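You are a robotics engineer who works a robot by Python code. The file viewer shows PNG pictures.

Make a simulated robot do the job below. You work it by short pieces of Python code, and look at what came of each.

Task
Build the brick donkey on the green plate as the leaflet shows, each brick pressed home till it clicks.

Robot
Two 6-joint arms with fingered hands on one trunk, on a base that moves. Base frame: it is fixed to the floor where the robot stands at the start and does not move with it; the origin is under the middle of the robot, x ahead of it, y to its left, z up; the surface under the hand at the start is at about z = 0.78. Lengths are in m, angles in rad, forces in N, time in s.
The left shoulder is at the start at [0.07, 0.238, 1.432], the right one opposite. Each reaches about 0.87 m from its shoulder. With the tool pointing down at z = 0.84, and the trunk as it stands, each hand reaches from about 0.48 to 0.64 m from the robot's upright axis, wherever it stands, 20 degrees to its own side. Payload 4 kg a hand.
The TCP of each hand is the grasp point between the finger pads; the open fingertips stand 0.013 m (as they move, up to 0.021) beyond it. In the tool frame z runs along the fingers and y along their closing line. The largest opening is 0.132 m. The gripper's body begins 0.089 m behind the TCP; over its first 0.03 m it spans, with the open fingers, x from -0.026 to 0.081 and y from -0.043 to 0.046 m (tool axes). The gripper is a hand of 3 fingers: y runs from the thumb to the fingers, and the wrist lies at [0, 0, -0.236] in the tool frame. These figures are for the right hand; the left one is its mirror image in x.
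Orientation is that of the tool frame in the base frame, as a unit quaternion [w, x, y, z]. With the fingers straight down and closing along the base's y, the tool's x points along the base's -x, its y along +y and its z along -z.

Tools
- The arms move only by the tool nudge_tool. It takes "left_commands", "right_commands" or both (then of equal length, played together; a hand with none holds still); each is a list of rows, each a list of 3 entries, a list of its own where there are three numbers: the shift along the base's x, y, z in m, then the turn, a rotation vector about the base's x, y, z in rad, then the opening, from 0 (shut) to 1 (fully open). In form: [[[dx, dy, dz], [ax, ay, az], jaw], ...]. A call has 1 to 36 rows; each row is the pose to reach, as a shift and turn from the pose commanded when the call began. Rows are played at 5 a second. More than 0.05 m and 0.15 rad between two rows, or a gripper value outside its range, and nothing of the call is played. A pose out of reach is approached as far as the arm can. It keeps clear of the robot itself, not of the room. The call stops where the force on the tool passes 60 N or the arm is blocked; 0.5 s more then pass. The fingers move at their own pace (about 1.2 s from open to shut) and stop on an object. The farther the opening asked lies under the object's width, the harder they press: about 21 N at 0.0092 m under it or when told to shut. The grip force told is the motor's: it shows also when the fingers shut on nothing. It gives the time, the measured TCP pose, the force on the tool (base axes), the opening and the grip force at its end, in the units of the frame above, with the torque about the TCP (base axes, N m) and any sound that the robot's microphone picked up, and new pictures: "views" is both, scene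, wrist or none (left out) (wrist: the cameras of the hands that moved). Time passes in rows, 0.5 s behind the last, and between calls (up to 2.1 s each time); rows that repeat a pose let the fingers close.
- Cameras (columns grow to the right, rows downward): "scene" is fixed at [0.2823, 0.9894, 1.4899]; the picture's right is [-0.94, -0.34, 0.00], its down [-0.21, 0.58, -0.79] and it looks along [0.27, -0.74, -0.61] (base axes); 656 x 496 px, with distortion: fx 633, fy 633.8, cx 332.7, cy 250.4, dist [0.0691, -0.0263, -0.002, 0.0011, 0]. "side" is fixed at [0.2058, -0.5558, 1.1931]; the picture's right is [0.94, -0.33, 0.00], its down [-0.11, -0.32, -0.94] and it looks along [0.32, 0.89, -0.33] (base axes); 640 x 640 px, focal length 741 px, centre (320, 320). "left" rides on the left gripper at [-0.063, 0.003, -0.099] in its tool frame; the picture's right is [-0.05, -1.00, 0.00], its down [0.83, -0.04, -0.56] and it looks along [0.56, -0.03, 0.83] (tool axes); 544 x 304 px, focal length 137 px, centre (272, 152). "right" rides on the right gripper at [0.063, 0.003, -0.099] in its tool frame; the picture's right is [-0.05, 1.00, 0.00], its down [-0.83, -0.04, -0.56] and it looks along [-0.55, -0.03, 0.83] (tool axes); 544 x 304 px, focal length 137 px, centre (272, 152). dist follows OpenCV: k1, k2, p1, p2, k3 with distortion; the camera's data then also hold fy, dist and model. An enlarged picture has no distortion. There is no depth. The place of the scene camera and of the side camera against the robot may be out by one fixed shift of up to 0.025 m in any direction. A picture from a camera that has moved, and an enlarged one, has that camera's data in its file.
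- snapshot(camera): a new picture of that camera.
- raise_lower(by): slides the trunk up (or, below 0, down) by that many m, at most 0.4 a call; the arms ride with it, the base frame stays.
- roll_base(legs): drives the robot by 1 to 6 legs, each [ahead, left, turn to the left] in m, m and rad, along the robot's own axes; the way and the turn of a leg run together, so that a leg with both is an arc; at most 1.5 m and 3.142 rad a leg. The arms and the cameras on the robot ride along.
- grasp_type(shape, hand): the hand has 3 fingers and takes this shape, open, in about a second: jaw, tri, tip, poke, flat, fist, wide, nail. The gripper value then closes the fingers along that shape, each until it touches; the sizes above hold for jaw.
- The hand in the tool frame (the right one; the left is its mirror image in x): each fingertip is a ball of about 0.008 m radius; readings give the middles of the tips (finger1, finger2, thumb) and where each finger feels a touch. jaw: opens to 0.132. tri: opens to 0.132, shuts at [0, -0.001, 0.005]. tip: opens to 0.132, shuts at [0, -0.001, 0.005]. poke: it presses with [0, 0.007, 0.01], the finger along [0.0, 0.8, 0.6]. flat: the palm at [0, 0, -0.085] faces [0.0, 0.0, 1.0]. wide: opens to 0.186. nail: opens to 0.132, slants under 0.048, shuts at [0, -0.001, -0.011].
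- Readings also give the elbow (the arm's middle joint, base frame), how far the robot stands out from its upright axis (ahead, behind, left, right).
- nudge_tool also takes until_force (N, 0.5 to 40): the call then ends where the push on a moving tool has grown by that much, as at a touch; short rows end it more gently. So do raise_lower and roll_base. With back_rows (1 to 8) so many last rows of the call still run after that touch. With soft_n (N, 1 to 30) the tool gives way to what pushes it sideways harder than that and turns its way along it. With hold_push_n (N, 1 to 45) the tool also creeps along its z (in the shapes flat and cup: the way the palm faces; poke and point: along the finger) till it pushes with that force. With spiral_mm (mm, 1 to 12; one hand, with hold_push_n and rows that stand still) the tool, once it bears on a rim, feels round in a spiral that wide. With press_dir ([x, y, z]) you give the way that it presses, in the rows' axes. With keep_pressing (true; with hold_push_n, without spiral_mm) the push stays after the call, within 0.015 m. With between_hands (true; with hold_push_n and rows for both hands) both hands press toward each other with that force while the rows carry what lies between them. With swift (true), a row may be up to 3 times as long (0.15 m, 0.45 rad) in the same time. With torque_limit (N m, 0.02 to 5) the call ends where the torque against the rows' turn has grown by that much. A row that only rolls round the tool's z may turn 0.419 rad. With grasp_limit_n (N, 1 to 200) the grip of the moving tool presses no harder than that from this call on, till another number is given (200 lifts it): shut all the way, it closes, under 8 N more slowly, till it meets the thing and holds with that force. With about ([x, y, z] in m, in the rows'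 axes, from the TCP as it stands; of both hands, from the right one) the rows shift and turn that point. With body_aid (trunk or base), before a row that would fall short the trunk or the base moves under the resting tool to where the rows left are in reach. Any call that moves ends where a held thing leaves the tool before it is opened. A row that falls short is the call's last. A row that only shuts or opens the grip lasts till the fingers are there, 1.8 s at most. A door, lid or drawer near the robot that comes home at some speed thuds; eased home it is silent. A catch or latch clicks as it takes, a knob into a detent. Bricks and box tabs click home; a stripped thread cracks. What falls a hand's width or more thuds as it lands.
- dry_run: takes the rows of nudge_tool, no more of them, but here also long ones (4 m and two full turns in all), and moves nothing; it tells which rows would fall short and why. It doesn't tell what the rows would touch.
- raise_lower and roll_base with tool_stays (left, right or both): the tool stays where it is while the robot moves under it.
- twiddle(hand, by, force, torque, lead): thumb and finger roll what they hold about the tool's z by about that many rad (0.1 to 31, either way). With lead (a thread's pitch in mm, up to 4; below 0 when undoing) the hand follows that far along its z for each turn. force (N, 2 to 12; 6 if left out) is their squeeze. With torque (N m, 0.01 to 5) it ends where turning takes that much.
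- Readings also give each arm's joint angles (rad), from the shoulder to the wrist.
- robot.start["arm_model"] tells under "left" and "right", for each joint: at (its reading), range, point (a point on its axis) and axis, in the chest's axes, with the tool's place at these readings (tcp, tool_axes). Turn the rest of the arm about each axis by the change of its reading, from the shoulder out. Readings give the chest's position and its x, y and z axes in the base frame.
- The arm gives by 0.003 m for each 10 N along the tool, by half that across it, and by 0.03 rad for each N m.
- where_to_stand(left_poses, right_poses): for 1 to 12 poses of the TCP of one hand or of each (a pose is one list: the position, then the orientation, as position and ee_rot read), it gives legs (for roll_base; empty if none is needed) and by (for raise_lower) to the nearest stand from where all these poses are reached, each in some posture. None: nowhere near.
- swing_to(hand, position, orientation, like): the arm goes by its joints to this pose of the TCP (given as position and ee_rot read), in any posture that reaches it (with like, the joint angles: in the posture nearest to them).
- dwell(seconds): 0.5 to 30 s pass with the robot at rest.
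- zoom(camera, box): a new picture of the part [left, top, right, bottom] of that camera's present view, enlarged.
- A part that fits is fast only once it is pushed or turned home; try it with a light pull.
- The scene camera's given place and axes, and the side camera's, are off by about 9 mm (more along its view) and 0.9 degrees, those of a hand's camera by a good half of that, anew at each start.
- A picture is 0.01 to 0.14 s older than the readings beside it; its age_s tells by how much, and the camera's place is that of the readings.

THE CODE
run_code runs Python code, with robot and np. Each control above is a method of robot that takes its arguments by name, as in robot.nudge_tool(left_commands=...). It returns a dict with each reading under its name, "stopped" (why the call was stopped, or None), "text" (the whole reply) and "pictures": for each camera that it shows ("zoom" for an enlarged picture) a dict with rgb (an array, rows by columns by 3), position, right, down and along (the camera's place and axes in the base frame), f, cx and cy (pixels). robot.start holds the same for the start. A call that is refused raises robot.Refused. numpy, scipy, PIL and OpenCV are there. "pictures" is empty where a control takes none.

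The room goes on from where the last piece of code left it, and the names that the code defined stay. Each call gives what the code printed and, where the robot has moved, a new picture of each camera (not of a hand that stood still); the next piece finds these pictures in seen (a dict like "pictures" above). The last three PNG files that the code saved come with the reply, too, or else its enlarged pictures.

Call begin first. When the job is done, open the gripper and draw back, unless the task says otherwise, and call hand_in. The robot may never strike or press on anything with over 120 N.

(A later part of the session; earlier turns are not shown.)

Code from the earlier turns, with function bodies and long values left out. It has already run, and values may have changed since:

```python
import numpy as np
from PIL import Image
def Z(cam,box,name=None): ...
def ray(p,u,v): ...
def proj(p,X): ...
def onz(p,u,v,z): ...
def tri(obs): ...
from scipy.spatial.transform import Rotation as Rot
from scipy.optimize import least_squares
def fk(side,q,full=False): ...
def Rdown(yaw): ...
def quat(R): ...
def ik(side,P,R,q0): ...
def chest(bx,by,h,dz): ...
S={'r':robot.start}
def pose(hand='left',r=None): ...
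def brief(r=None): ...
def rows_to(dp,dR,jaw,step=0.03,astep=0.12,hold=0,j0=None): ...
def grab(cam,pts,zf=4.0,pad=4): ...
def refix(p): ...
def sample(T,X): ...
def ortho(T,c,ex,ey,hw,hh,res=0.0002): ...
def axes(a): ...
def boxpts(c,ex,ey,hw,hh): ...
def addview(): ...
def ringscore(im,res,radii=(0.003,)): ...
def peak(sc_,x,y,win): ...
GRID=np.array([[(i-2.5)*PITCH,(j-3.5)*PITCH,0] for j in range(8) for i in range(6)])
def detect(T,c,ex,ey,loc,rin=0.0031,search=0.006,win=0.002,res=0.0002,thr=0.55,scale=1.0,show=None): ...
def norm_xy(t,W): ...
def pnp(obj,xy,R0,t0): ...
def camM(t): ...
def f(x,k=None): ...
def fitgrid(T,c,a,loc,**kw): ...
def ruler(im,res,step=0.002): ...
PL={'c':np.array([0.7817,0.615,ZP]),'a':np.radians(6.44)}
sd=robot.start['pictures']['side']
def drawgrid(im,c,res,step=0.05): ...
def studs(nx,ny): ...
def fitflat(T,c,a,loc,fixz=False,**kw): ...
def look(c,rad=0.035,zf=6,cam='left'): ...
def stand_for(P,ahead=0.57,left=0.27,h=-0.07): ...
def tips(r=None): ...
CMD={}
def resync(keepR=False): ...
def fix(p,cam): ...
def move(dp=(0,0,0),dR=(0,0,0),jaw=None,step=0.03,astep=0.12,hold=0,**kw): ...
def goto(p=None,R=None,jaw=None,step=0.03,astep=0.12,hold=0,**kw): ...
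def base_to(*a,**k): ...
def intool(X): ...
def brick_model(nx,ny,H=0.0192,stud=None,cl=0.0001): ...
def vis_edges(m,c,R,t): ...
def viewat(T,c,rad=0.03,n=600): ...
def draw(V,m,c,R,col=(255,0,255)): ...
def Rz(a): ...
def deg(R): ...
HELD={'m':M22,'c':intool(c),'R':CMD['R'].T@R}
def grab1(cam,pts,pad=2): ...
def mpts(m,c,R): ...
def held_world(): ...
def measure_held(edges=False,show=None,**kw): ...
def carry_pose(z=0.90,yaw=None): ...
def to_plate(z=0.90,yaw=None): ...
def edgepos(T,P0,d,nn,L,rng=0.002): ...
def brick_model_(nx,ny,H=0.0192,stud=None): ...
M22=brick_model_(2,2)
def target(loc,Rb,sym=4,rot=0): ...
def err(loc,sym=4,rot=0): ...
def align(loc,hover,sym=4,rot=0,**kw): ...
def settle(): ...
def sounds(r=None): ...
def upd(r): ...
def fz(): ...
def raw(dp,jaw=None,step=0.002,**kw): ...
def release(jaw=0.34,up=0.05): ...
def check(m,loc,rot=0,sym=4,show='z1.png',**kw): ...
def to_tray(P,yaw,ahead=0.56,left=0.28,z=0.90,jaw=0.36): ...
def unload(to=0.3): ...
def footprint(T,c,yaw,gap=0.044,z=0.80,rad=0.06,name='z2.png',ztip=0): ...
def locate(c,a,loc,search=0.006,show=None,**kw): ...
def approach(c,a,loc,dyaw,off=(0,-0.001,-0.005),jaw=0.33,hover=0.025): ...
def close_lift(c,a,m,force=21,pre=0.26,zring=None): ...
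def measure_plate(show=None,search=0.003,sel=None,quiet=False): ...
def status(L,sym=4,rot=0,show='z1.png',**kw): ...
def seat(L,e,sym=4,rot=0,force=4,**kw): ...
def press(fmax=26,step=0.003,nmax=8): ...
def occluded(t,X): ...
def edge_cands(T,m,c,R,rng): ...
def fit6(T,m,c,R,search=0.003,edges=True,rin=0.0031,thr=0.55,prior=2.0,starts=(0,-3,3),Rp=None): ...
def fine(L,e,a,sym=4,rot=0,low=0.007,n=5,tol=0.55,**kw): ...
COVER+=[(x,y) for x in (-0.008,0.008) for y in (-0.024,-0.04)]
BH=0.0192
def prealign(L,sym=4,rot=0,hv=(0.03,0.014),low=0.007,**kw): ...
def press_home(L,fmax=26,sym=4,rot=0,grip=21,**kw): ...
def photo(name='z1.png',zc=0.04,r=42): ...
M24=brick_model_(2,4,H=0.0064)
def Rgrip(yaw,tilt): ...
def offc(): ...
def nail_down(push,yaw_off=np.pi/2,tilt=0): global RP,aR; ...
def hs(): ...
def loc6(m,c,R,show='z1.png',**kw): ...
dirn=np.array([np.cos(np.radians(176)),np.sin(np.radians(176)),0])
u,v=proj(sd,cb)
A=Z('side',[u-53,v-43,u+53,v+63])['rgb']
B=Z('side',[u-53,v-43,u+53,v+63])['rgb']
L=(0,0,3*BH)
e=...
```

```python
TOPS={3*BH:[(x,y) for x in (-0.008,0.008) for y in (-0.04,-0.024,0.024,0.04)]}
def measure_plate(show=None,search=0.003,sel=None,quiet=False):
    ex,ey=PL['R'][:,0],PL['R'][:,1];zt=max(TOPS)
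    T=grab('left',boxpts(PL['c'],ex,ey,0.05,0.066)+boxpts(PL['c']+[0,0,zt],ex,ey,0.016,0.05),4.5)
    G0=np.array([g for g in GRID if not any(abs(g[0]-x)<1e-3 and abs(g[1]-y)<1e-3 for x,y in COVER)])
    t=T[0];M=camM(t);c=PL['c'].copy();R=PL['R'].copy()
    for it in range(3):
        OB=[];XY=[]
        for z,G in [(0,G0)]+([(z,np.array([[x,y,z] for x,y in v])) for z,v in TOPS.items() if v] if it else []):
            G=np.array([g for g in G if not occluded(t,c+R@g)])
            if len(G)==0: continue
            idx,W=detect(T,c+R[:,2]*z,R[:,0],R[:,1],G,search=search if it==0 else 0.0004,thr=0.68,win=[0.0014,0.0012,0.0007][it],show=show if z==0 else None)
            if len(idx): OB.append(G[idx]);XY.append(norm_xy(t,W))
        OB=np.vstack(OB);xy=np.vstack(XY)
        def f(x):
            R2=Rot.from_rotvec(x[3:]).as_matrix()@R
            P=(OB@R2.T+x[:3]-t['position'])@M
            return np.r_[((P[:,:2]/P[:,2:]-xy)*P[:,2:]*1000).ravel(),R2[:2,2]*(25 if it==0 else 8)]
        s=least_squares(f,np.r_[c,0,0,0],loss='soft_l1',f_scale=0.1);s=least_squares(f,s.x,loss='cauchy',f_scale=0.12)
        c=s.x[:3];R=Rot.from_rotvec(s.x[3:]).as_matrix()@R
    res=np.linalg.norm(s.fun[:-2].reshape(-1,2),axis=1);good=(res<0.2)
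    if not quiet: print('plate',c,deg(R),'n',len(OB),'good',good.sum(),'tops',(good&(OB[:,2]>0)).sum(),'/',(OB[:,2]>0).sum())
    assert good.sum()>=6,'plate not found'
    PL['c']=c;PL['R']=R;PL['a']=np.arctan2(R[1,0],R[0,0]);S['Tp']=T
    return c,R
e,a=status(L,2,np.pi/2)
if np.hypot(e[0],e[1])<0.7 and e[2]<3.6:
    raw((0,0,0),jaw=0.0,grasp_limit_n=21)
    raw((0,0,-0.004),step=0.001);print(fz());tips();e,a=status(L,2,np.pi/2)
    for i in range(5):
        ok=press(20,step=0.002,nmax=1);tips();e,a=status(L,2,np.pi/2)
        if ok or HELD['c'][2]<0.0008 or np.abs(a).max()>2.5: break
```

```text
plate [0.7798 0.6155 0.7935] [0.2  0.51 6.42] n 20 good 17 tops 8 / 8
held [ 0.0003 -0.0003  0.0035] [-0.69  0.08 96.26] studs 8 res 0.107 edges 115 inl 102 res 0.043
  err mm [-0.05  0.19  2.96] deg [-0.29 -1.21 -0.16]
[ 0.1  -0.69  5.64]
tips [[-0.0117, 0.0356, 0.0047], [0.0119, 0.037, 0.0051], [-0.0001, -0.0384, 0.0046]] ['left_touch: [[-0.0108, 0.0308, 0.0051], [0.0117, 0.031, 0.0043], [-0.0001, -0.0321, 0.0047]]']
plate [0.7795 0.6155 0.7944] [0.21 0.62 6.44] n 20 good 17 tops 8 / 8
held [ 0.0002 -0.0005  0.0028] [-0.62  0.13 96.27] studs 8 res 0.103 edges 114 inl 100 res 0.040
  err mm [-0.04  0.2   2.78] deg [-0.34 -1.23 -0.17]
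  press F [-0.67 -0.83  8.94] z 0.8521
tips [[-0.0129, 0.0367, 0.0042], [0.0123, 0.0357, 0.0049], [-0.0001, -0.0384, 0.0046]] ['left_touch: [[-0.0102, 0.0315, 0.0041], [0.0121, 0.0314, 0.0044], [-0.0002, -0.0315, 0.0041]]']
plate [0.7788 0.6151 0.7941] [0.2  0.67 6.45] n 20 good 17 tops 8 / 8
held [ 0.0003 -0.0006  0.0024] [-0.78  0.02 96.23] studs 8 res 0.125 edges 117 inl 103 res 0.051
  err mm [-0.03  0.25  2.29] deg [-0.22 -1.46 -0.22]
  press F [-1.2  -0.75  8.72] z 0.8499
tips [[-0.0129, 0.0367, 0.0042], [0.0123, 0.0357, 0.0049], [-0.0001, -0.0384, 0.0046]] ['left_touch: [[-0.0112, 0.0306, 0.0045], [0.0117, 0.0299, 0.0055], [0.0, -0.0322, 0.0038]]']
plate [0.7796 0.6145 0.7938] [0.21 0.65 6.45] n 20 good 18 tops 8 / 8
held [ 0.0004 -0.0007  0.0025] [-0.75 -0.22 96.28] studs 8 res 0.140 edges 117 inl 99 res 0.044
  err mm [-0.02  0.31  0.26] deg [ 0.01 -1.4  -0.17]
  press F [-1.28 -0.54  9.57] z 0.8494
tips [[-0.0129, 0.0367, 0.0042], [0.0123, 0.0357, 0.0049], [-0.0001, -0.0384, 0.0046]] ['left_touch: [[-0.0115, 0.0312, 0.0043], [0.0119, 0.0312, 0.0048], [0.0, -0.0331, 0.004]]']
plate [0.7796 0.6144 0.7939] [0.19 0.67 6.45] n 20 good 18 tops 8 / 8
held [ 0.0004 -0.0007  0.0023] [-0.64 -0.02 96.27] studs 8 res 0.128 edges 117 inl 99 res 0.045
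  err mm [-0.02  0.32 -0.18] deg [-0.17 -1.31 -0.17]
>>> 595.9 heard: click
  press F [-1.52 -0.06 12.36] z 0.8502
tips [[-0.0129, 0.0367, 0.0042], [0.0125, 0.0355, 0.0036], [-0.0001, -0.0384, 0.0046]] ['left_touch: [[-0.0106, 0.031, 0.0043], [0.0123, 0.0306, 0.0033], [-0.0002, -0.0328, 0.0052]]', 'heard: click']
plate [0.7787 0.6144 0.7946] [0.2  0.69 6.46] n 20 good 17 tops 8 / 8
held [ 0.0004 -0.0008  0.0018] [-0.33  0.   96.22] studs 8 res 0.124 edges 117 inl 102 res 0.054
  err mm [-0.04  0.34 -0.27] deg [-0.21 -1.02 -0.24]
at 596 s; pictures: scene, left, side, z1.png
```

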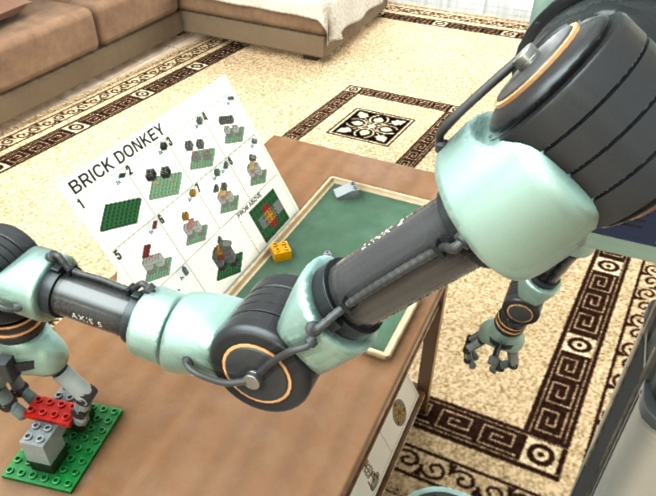

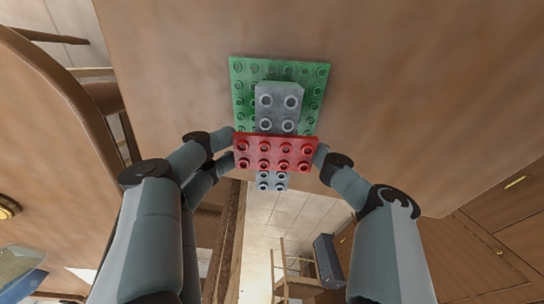

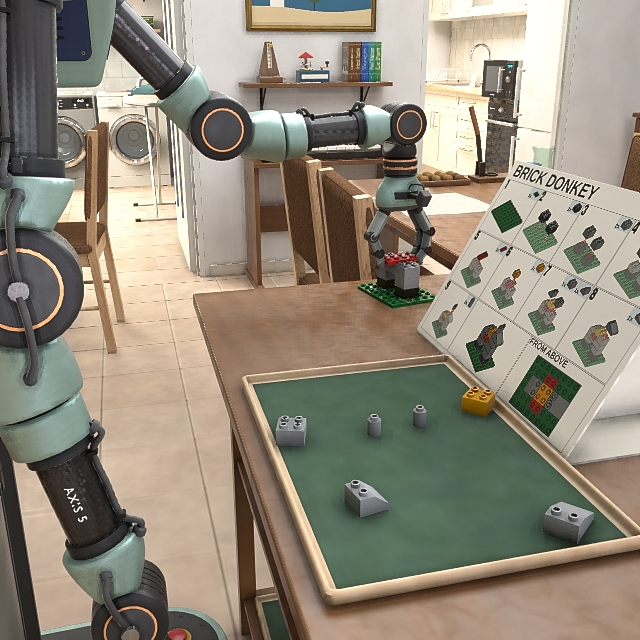

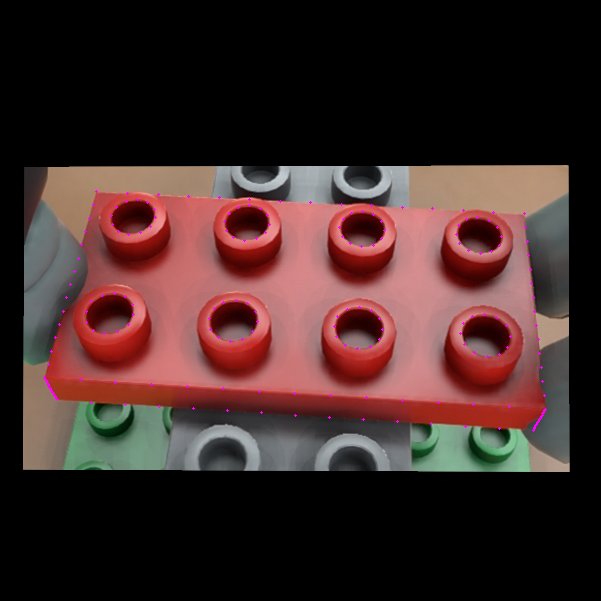

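```python
release(jaw=0.58);measure_plate();check(M24,L,rot=np.pi/2,show='z3.png')
YB=np.array([0.671,0.151,0.8115]);aY=np.radians(40.3)
to_tray(YB,aY+np.pi/2,0.58,0.27,z=0.92,jaw=0.29)
goto(YB+[0,0,0.045],Rdown(aY+np.pi/2));YB,aY=locate(YB,aY,studs(2,2),0.007)
footprint(look(YB,0.05,4),YB,aY+np.pi/2,gap=0.038,z=0.797)
```

```text
unloaded [-0.4   0.51  0.5 ]
t 602.4 stop None p [0.78   0.6137 0.8513] yaw -83.84 zax [ 0.0149 -0.0134 -0.9998] F [0.6, 0.1, -0.4] T [0.01, -0.01, 0.0] gap 0.0751 grip 0.0
plate [0.7795 0.6141 0.7938] [-0.05  0.25  6.21] n 25 good 23 tops 8 / 8
placed err [-0.01  0.24 -0.29] [-0.46 -0.05 -0.01] studs 8 res 0.078 edges 118 inl 117 res 0.049
base [0.0342, 0.3711, -0.061] None
base [0.0421, -0.0804, -0.06] None
base [0.0716, -0.0758, -0.064] None
loc [0.6709 0.1506 0.8118] 39.7 4 0.022 in tool [0.0003 0.0003 0.0447]
at 621 s; pictures: scene, right, left, side, z3.png, z2.png
```

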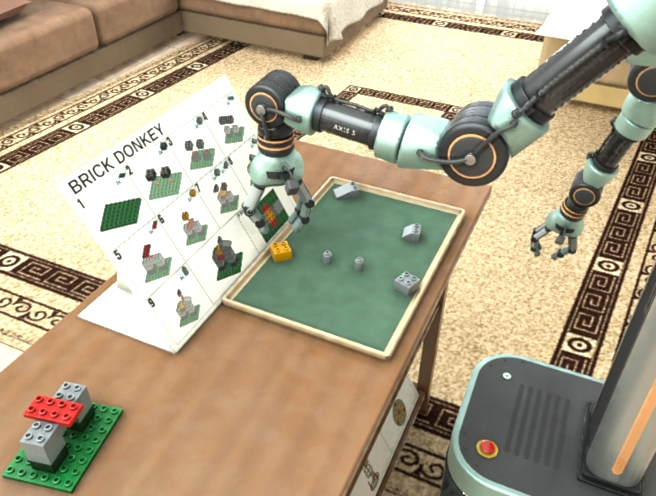

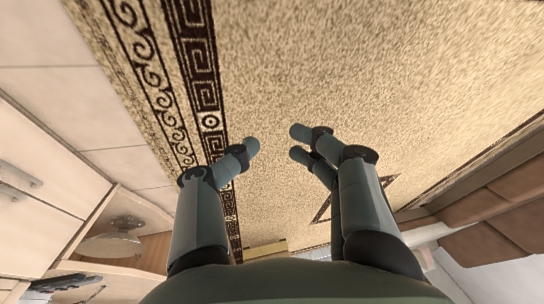

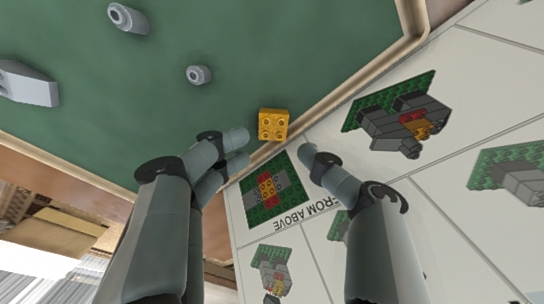

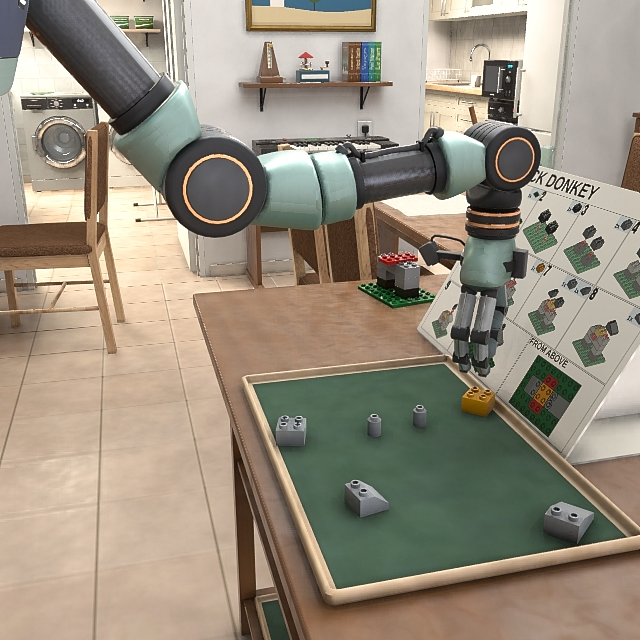

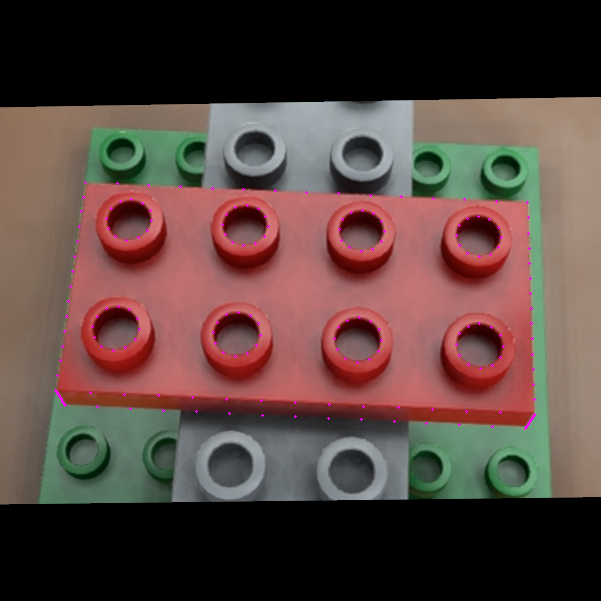

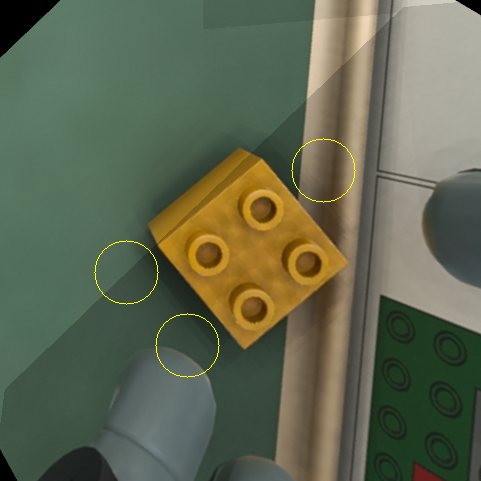

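```python
YB,aY=approach(YB,aY,studs(2,2),np.pi/2,off=(0,-0.001,-0.0055),jaw=0.29);brief();tips()
move(jaw=0.0,hold=2,grasp_limit_n=12);brief();tips()
HELD.update(m=M22,c=intool(YB-[0,0,0.0233]),R=CMD['R'].T@Rz(aY))
move((-0.002,0,0.004),step=0.002);settle();tips();measure_held(edges=True)
move((-0.03,0,0.002),step=0.01);settle();tips();measure_held(edges=True,show='z1.png')
```

```text
loc [0.6713 0.1509 0.8124] 39.6 4 0.025 in tool [-0.     -0.0015  0.0189]
loc [0.6714 0.151  0.8119] 39.5 4 0.030 in tool [-0.     -0.0012  0.0081]
Traceback (most recent call last):
  File "code77", line 2, in <module>
    YB,aY=approach(YB,aY,studs(2,2),np.pi/2,off=(0,-0.001,-0.0055),jaw=0.29);brief();tips()
          ~~~~~~~~^^^^^^^^^^^^^^^^^^^^^^^^^^^^^^^^^^^^^^^^^^^^^^^^^^^^^^^^^^
  File "code40", line 14, in approach
    R=Rdown(a+dyaw);r=goto(c-R@off,R,step=0.004,until_force=3);assert not r['stopped'],r['stopped']
                                                                      ^^^^^^^^^^^^^^^^
AssertionError: stopped in row 4 (left hand): the force on the tool changed by as much as was asked; the commanded pose now lies on the row's line, as far along as the tool got
at 625 s; pictures: scene, left, side, 1608_zoom.png, 1612_zoom.png
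```

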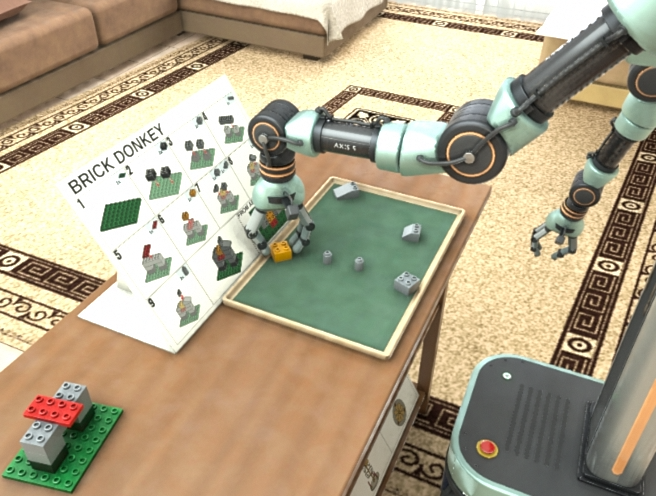

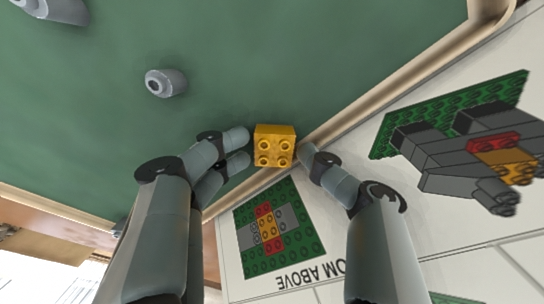

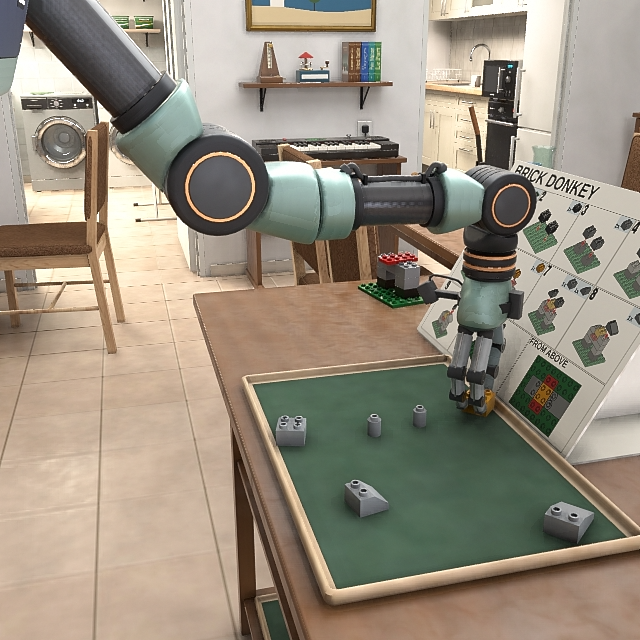

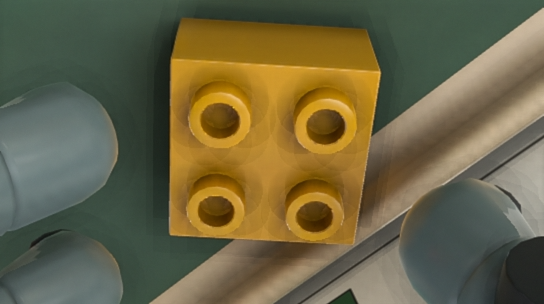

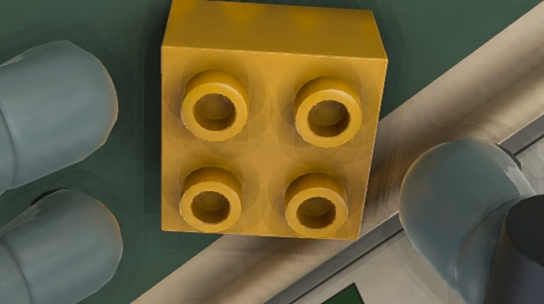

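```python
brief();tips();YB,aY=locate(YB,aY,studs(2,2),0.004)
move((0,0,0.0007));move(jaw=0.0,hold=3,grasp_limit_n=4);brief();tips()
move((-0.028,0.028,0),step=0.005);brief();tips()
move(jaw=0.33,hold=1,grasp_limit_n=200)
YB,aY=locate(YB+[-0.028,0.028,0],aY,studs(2,2),0.007)
footprint(look(YB,0.05,4),YB,aY+np.pi/2,gap=0.044,z=0.797)
```

```text
t 624.9 stop stopped in row 4 (left hand): the force on the tool changed by as much as was asked; the commanded pose now lies on the row's line, as far along as the tool got p [0.6698 0.1517 0.8085] yaw 129.33 zax [ 0.0008  0.0063 -1.    ] F [-0.4, 0.5, 2.5] T [0.04, -0.08, 0.03] gap 0.0384 grip 0.1
tips [[-0.0121, 0.027, 0.0053], [0.0124, 0.0267, 0.0046], [0.0, -0.0281, 0.0032]] ['left_touch: [-, -, [0.0041, -0.0307, 0.0139]]']
loc [0.6708 0.151  0.8118] 39.8 4 0.026 in tool [ 0.0005 -0.0004 -0.0034]
t 627.4 stop None p [0.6694 0.1517 0.8088] yaw 129.33 zax [-0.0001  0.0045 -1.    ] F [0.7, 0.7, -0.5] T [0.0, -0.02, 0.01] gap 0.0254 grip 4.1
tips [[-0.0121, 0.0212, 0.006], [0.0116, 0.0222, 0.0052], [0.0, -0.0234, 0.0049]] ['left_touch: [[-0.0117, 0.0162, 0.0067], [0.0107, 0.0165, 0.0065], [0.0003, -0.0154, 0.0059]]']
t 629.4 stop None p [0.6419 0.1787 0.8091] yaw 129.33 zax [-0.0001  0.0045 -1.    ] F [-0.4, 0.7, -0.1] T [0.0, 0.01, -0.01] gap 0.0254 grip 4.2
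tips [[-0.0121, 0.0212, 0.006], [0.0116, 0.0222, 0.0052], [0.0, -0.0234, 0.0049]] ['left_touch: [[-0.0117, 0.0162, 0.006], [0.0105, 0.0151, 0.0058], [0.0002, -0.0153, 0.0054]]']
loc [0.6427 0.1782 0.8117] 39.9 4 0.023 in tool [ 0.001   0.0002 -0.0027]
at 632 s; pictures: scene, left, side, z2.png
```

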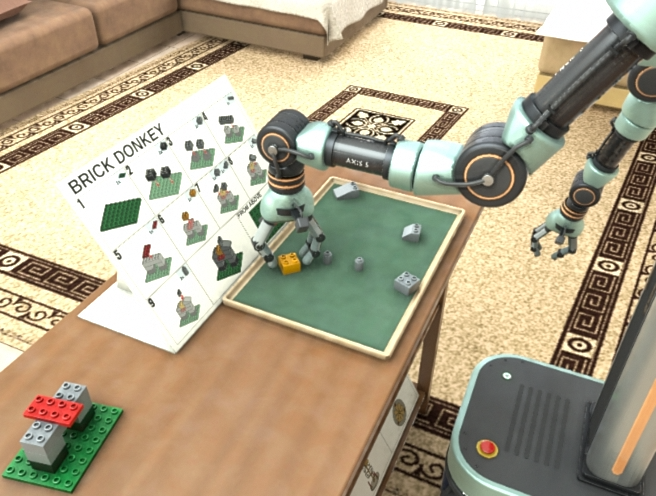

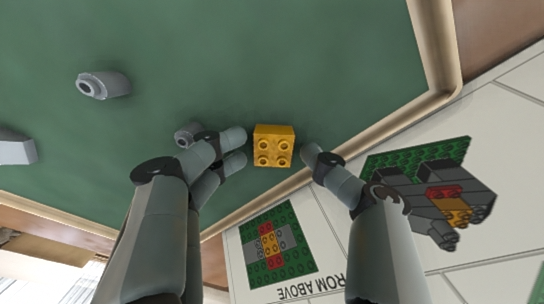

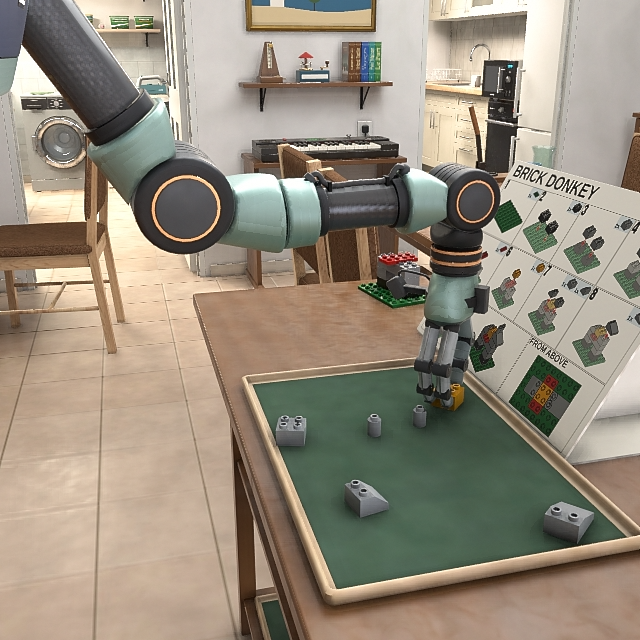

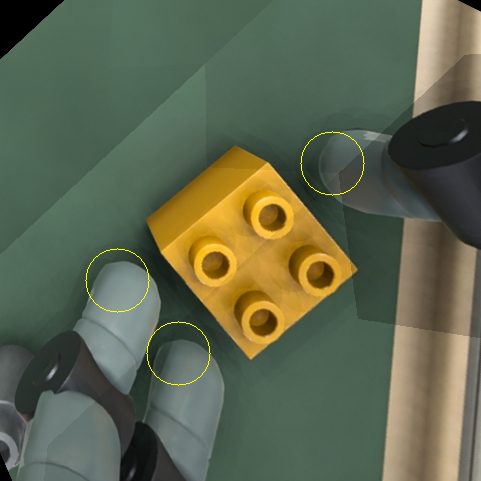

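```python
off=np.array([0,-0.0005,-0.0078]);goto(YB-CMD['R']@off,step=0.002,until_force=3);YB,aY=locate(YB,aY,studs(2,2),0.003)
close_lift(YB,aY,M22,force=13)
goto([0.62,0.19,0.90])
TOPS[3*BH+0.0064]=[(x,y) for x in (-0.024,0.024) for y in (-0.008,0.008)]
to_plate(z=0.93,yaw=PL['a']-np.pi);brief()
L=(0,0,3*BH+0.0064);e,a=prealign(L)
if np.hypot(e[0],e[1])<0.8: e,a=seat(L,e)
```

```text
loc [0.6427 0.1769 0.8123] 39.8 4 0.013 in tool [ 0.001   0.0004 -0.0083]
t 635.6 stop None p [0.6419 0.1789 0.8027] yaw 129.33 zax [-0.0001  0.0045 -1.    ] F [-0.2, -0.2, -0.1] T [0.01, -0.01, 0.01] gap 0.028 grip 13.4
tips [[-0.0116, 0.0216, 0.0046], [0.0125, 0.0217, 0.005], [0.0007, -0.0224, 0.0039]] ['left_touch: [[-0.0113, 0.0159, 0.0053], [0.0118, 0.0165, 0.0054], [0.0006, -0.0156, 0.0044]]']
t 637.7 stop None p [0.6401 0.1788 0.8572] yaw 129.33 zax [-0.0001  0.0045 -1.    ] F [0.0, 0.2, -0.4] T [0.06, -0.04, -0.01] gap 0.028 grip 12.8
held [0.0012 0.0004 0.0146] [-0.03  0.52 38.82] studs 4 res 0.059 edges 79 inl 62 res 0.053
base [0.0423, -0.0743, -0.057] None
base [0.0532, 0.3664, -0.069] None
base [0.167, 0.3688, -0.077] None
t 648.6 stop None p [0.7444 0.6147 0.929 ] yaw -174.27 zax [-0.004  -0.0002 -1.    ] F [0.1, 0.3, -0.8] T [0.03, 0.02, -0.04] gap 0.028 grip 12.7
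plate [0.7789 0.6136 0.7935] [0.09 0.33 6.09] n 22 good 18 tops 6 / 7
held [0.0016 0.     0.0148] [-0.17 -0.92 96.29] studs 4 res 0.043 edges 78 inl 70 res 0.063
plate [0.779  0.614  0.7921] [0.09 0.26 5.91] n 21 good 16 tops 3 / 5
held [0.0011 0.0001 0.0145] [ 0.97 -0.04 96.05] studs 4 res 0.029 edges 77 inl 62 res 0.048
  err mm [-0.55 -0.36 15.75] deg [-0.05  0.71  0.14]
plate [0.7809 0.6125 0.7921] [-0.06  0.03  5.91] n 19 good 16 tops 2 / 3
held [ 0.0012 -0.0002  0.0145] [-0.04  0.22 96.16] studs 4 res 0.020 edges 78 inl 67 res 0.020
  err mm [-1.61  1.61  6.99] deg [-0.16 -0.07  0.25]
plate [0.7806 0.6134 0.7922] [-0.07  0.12  5.89] n 20 good 16 tops 3 / 4
held [ 0.0012 -0.0002  0.0145] [-0.    0.33 96.13] studs 4 res 0.034 edges 77 inl 66 res 0.041
  err mm [-0.29 -0.59  6.94] deg [-0.26 -0.12  0.23]
plate [0.781  0.6134 0.7924] [-0.06  0.08  5.89] n 20 good 17 tops 3 / 4
held [ 0.0012 -0.0002  0.0145] [-0.    0.3  96.16] studs 4 res 0.029 edges 77 inl 68 res 0.037
  err mm [-0.48 -0.21  6.78] deg [-0.23 -0.09  0.27]
t 657.6 stop stopped in row 9 (left hand): the force on the tool changed by as much as was asked; the commanded pose now lies on the row's line, as far along as the tool got p [0.7786 0.6135 0.8722] yaw -173.35 zax [-0.0058 -0.0043 -1.    ] F [0.0, -0.2, 1.3] T [0.02, 0.02, 0.02] gap 0.0279 grip 12.8
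plate [0.7799 0.6138 0.7938] [-0.08  0.05  6.05] n 20 good 15 tops 2 / 4
held [ 0.0011 -0.0003  0.0144] [ 0.25  0.2  96.18] studs 4 res 0.028 edges 79 inl 67 res 0.042
  err mm [0.16 0.02 3.48] deg [-0.12  0.21  0.14]
at 658 s; pictures: scene, right, left, side, z1.png
```

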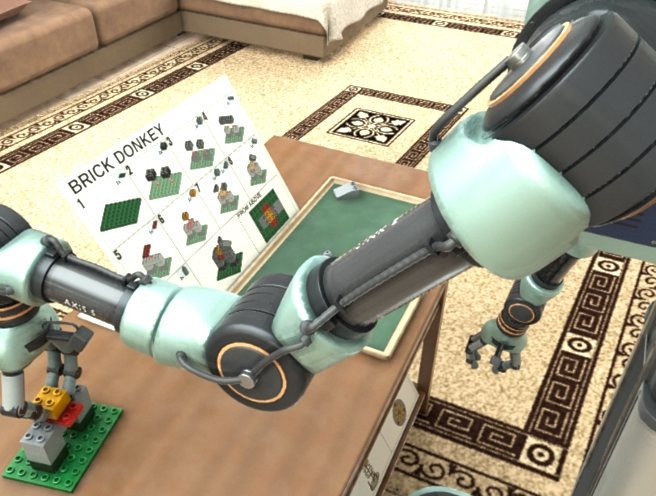

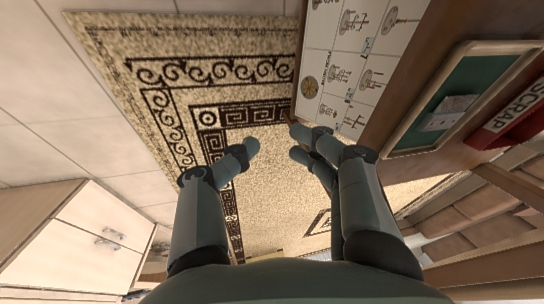

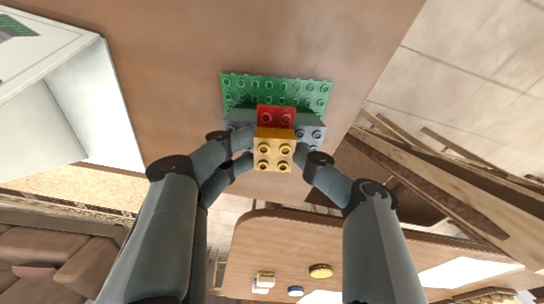

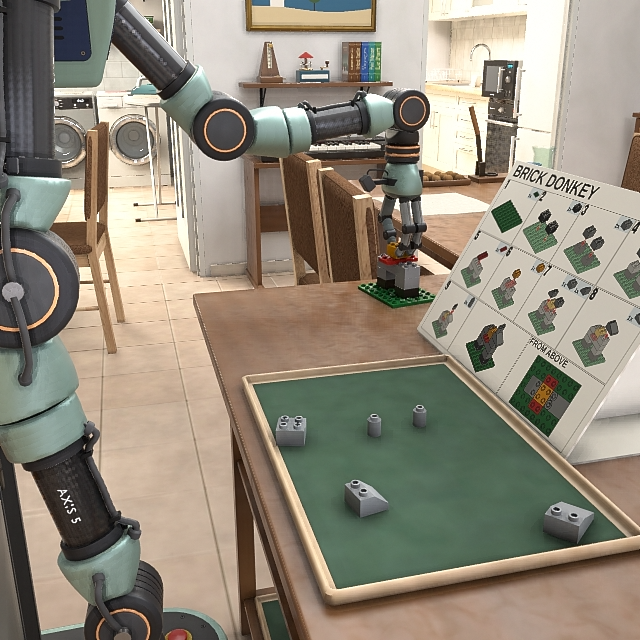

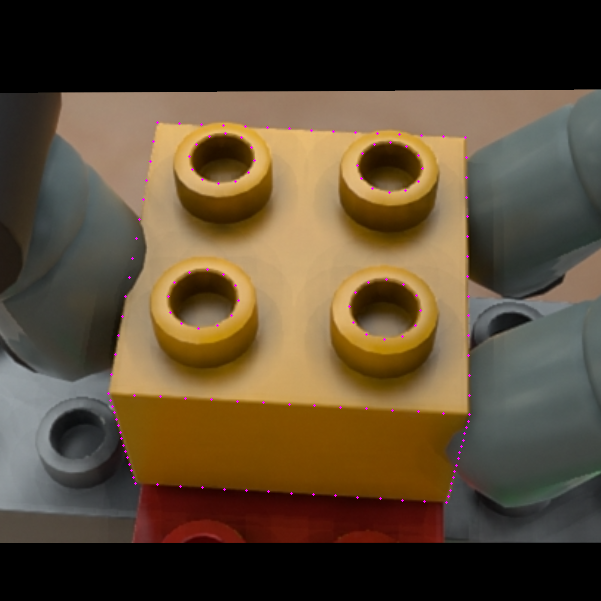

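```python
ok=press_home(L)
if ok:
    release();TOPS[4*BH+0.0064]=[(x,y) for x in (-0.008,0.008) for y in (-0.008,0.008)]
    measure_plate();check(M22,L,show='z3.png')
    G3=onz(sd,291,419,0.0)  # placeholder, refined below
    pz=Z('side',[240,375,346,481]);G3=onz(sd,291,419,0.7935+0.0013);print(G3,onz(sd,*((np.array([73,249])-[106.7,71.1])/1318*741.4+320),0.7948))
    G3=np.array([0.4445,0.1575,0.8115])+(G3-onz(sd,*((np.array([73,249])-[106.7,71.1])/1318*741.4+320),0.7948));print(G3)
    aG=np.radians(-22)
    to_tray(G3,aG+np.pi,0.50,0.28,z=0.92)
    goto(G3+[0,0,0.045],Rdown(aG+np.pi));settle()
    footprint(look(G3,0.05,4),G3,aG+np.pi,z=0.81)
```

```text
[-1.05 -0.3   7.88]
  press F [-1.5  -0.42 10.76] z 0.8697
>>> 662.3 heard: click
  press F [-0.67  1.37 12.05] z 0.8686
clicked True
plate [0.7801 0.6136 0.7949] [-0.15  0.57  6.04] n 20 good 19 tops 3 / 4
held [ 0.001  -0.0002  0.0132] [ 0.47 -0.27 96.1 ] studs 4 res 0.023 edges 77 inl 69 res 0.040
  err mm [0.26 0.01 0.11] deg [ 0.41 -0.1   0.06]
unloaded [0.25 0.06 0.41]
t 667.8 stop None p [0.7801 0.6145 0.8664] yaw -173.23 zax [-0.0038 -0.0042 -1.    ] F [0.0, 1.9, 0.1] T [0.03, -0.04, 0.02] gap 0.045 grip 0.1
plate [0.7798 0.6144 0.7929] [0.06 0.37 6.42] n 25 good 22 tops 13 / 13
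placed err [-0.03  0.03  0.26] [ 0.09 -0.17  0.01] studs 4 res 0.033 edges 86 inl 74 res 0.045
[0.4339 0.1879 0.7948] [0.4441 0.1814 0.7948]
[0.4343 0.164  0.8115]
base [-0.0004, 0.3718, -0.069] None
base [-0.0883, -0.0911, -0.073] None
at 681 s; pictures: scene, right, left, side, z1.png, z3.png, z2.png
```

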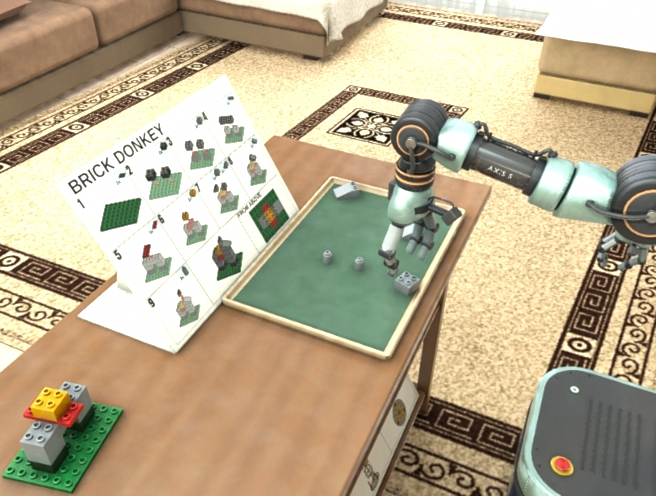

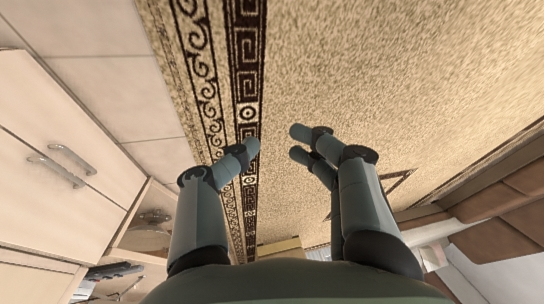

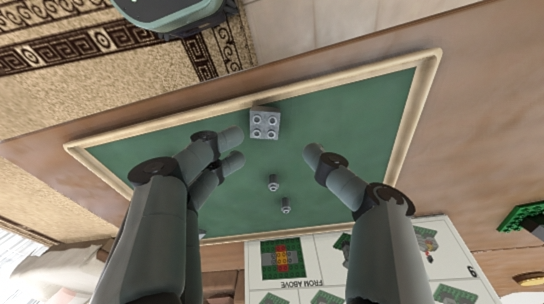

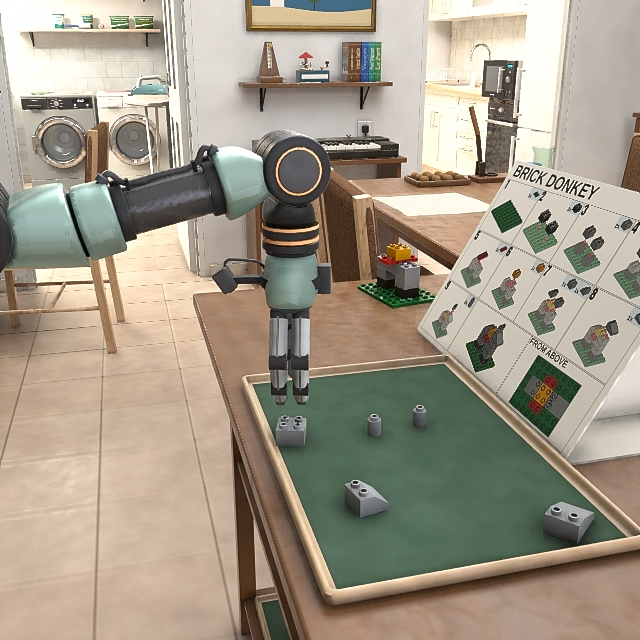

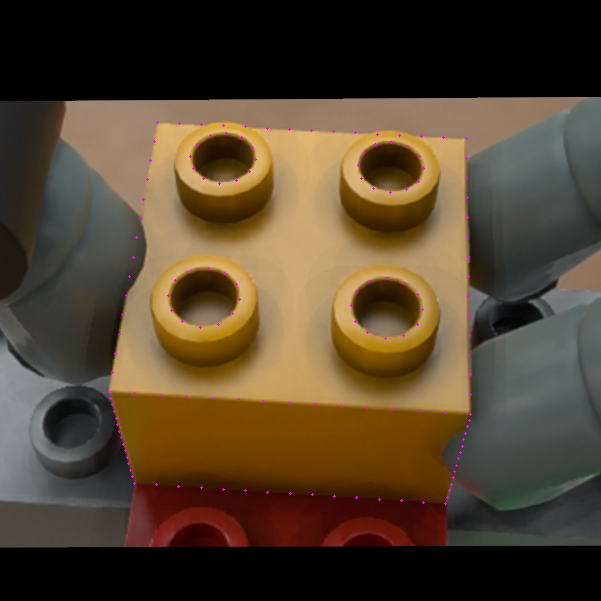

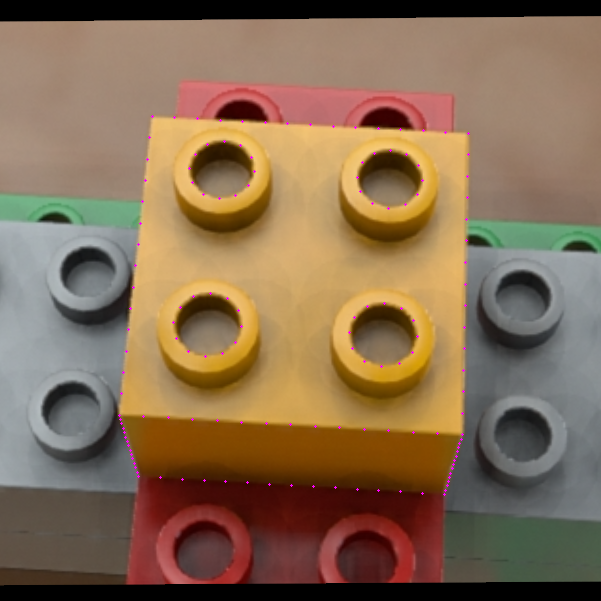

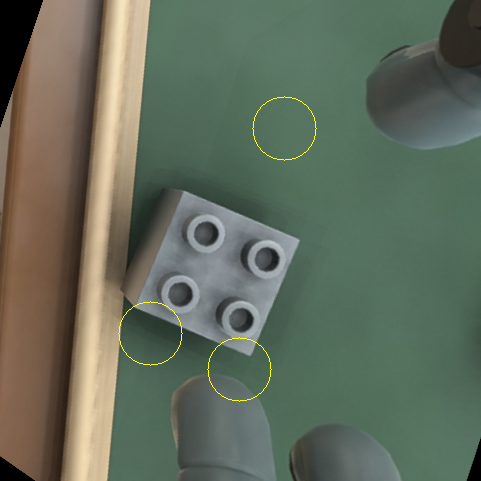

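```python
G3=np.array([0.4297,0.1552,0.8115]);G3,aG=locate(G3,aG,studs(2,2),0.006)
goto(G3+[0,0,0.05],Rdown(np.radians(-112)));goto(G3+[0,0,0.045],Rdown(aG));G3,aG=locate(G3,aG,studs(2,2),0.007)
G3,aG=approach(G3,aG,studs(2,2),0.0,off=(0.002,-0.001,-0.0064),jaw=0.31)
close_lift(G3,aG,M22,force=12)
```

```text
loc [0.4285 0.1558 0.8143] -23.0 4 0.007 in tool [-0.0023  0.0098  0.0422]
loc [0.4286 0.1566 0.8142] -22.8 4 0.010 in tool [0.0003 0.0008 0.0451]
loc [0.4278 0.1552 0.8141] -22.5 4 0.021 in tool [ 0.0022 -0.0026  0.0187]
loc [0.4283 0.156  0.8141] -22.8 4 0.026 in tool [ 0.0018 -0.0001  0.0066]
loc [0.4278 0.1565 0.814 ] -23.1 4 0.032 in tool [ 0.0027 -0.0007 -0.0064]
t 693.9 stop None p [0.4337 0.1575 0.8051] yaw -22.48 zax [-0.0008 -0.0039 -1.    ] F [0.0, -0.2, -0.6] T [0.02, 0.02, -0.02] gap 0.0273 grip 11.5
tips [[-0.0125, 0.0218, 0.005], [0.0127, 0.0223, 0.0051], [0.0002, -0.0215, 0.004]] ['left_touch: [[-0.0125, 0.0159, 0.0052], [0.0116, 0.0159, 0.0047], [0.0001, -0.0162, 0.0042]]']
t 696.1 stop None p [0.4325 0.1554 0.8588] yaw -22.48 zax [-0.0008 -0.0039 -1.    ] F [0.8, -0.4, -1.5] T [0.01, -0.01, 0.0] gap 0.0272 grip 11.8
held [0.0029 0.0003 0.0163] [ -0.55   0.36 -22.79] studs 4 res 0.036 edges 77 inl 67 res 0.042
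at 696 s; pictures: scene, left, side, z1.png
```

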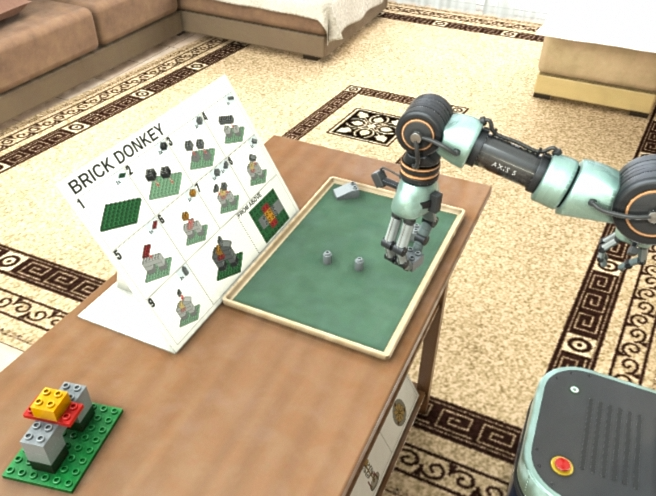

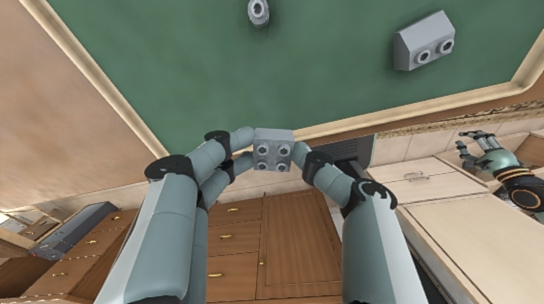

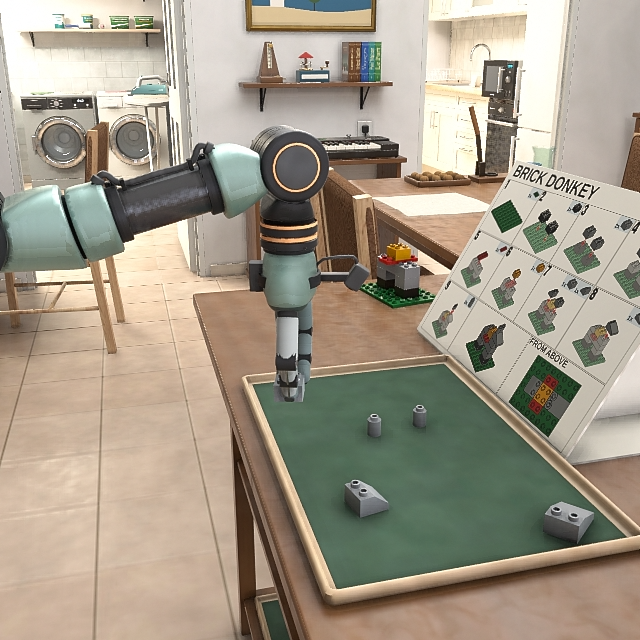

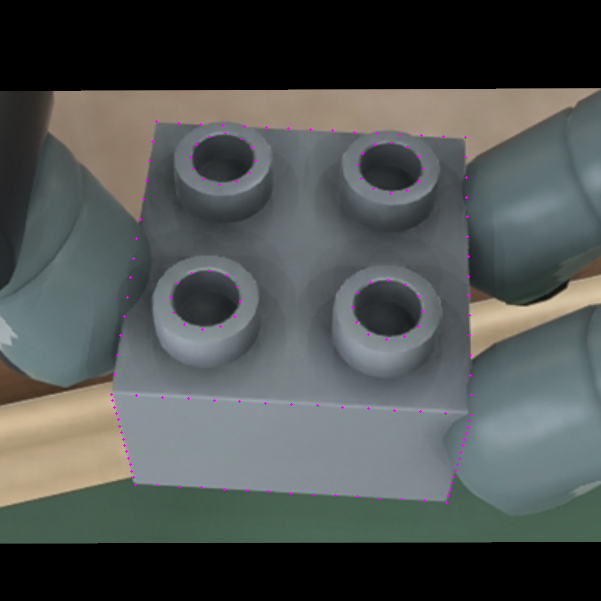

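```python
move((0.02,0,0.02));goto(carry_pose(0.91),Rdown(np.radians(-85)))
to_plate(z=0.935);brief();tips()
L=(0,-0.032,3*BH);L2=(0,-0.0355,3*BH)
e,a=prealign(L2,hv=(0.045,0.018),low=0.0075)
e,a=err(L);e,a=fine((0,-0.0323,3*BH),e+[0,0.3,0],a,low=0.007)
e,a=err(L)
if np.hypot(e[0],e[1])<0.9: e,a=seat(L,e);tips()
```

```text
!! off command [ 0.0026 -0.0008 -0.0051] [-0.0035  0.0028  0.004 ]
base [0.0518, 0.3703, -0.068] None
base [0.1617, 0.3694, -0.065] None
t 705.9 stop None p [0.7408 0.6093 0.9335] yaw -83.52 zax [ 0.0045 -0.004  -1.    ] F [0.4, -1.1, -0.5] T [-0.02, -0.02, -0.03] gap 0.0272 grip 12.0
tips [[-0.0125, 0.0218, 0.005], [0.0127, 0.0223, 0.0051], [0.0002, -0.0215, 0.004]] ['left_touch: [[-0.012, 0.016, 0.0051], [0.012, 0.0162, 0.0054], [-0.0001, -0.0156, 0.0048]]']
plate [0.7796 0.6142 0.794 ] [-0.04  0.25  6.47] n 16 good 14 tops 4 / 4
held [0.003  0.0001 0.0162] [ -0.12   0.1  -83.19] studs 4 res 0.042 edges 77 inl 62 res 0.054
plate [0.779  0.6154 0.7934] [-0.04  0.32  6.66] n 19 good 18 tops 7 / 7
held [0.0029 0.0002 0.0162] [ -0.11  -0.32 -83.56] studs 4 res 0.044 edges 77 inl 61 res 0.050
  err mm [ 0.34 -1.37 18.59] deg [-0.28 -0.21 -0.22]
plate [0.7796 0.6146 0.7936] [0.14 0.33 6.64] n 17 good 16 tops 7 / 7
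held [0.003  0.0001 0.0162] [ -0.29  -0.04 -83.54] studs 4 res 0.043 edges 76 inl 62 res 0.050
  err mm [-0.46  0.54  7.38] deg [-0.18 -0.04 -0.18]
plate [0.7798 0.6145 0.7937] [0.13 0.34 6.65] n 17 good 16 tops 7 / 7
held [0.003  0.0001 0.0162] [ -0.32   0.03 -83.46] studs 4 res 0.042 edges 76 inl 62 res 0.050
  err mm [-0.42  0.44  7.42] deg [-0.1  -0.02 -0.1 ]
plate [0.7791 0.6146 0.7937] [0.09 0.36 6.65] n 18 good 16 tops 7 / 7
held [0.003  0.     0.0162] [ -0.51  -0.07 -83.45] studs 4 res 0.050 edges 76 inl 58 res 0.054
  err mm [ 0.42 -0.07  7.44] deg [-0.16  0.15 -0.1 ]
  err mm [ 0.42 -3.57  7.44] deg [-0.16  0.15 -0.1 ]
plate [0.7785 0.6145 0.7932] [0.   0.31 6.62] n 18 good 17 tops 7 / 7
held [0.0029 0.0002 0.0162] [ -0.23  -0.35 -83.48] studs 4 res 0.047 edges 77 inl 62 res 0.051
  err mm [ 0.84 -0.84  7.52] deg [-0.36 -0.08 -0.1 ]
plate [0.7792 0.615  0.7928] [0.09 0.3  6.62] n 18 good 16 tops 7 / 7
held [0.0029 0.0002 0.0162] [ -0.19  -0.35 -83.5 ] studs 4 res 0.045 edges 76 inl 65 res 0.051
  err mm [-0.36 -0.68  7.37] deg [-0.44 -0.11 -0.13]
plate [0.7799 0.6146 0.7926] [0.1  0.33 6.62] n 17 good 17 tops 7 / 7
held [0.0029 0.0002 0.0163] [ -0.19  -0.37 -83.54] studs 4 res 0.045 edges 76 inl 63 res 0.055
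  err mm [-0.83  0.19  7.16] deg [-0.46 -0.14 -0.16]
plate [0.7803 0.6151 0.7924] [0.11 0.32 6.61] n 18 good 17 tops 7 / 7
held [0.003  0.0001 0.0162] [  0.5   -0.24 -83.64] studs 4 res 0.045 edges 74 inl 64 res 0.048
  err mm [-0.96 -0.31  7.26] deg [-0.35 -0.82 -0.24]
plate [0.7804 0.6148 0.7922] [0.19 0.46 6.61] n 18 good 18 tops 7 / 7
held [0.0029 0.0001 0.0161] [ -0.21  -0.2  -83.62] studs 4 res 0.039 edges 75 inl 61 res 0.062
  err mm [-0.6   0.23  7.35] deg [-0.39 -0.25 -0.23]
  err mm [-0.6  -0.07  7.35] deg [-0.39 -0.25 -0.23]
t 720.5 stop stopped in row 9 (left hand): the force on the tool changed by as much as was asked; the commanded pose now lies on the row's line, as far along as the tool got p [0.784  0.5791 0.8651] yaw -84.00 zax [-0.0064 -0.0131 -0.9999] F [0.4, -0.8, 0.8] T [0.01, 0.0, -0.01] gap 0.0281 grip 11.8
plate [0.7795 0.6137 0.7932] [0.24 0.47 6.54] n 17 good 16 tops 7 / 7
held [ 0.003  -0.0002  0.0158] [ -0.19   0.49 -83.48] studs 4 res 0.034 edges 77 inl 62 res 0.061
  err mm [-0.15  0.1   2.87] deg [ 0.24 -0.28 -0.01]
tips [[-0.0109, 0.0212, 0.0054], [0.0115, 0.0208, 0.0043], [0.0002, -0.0215, 0.004]] ['left_touch: [[-0.0117, 0.0148, 0.0042], [0.0125, 0.015, 0.0049], [0.001, -0.0162, 0.0038]]']
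at 721 s; pictures: scene, right, left, side, z1.png
```

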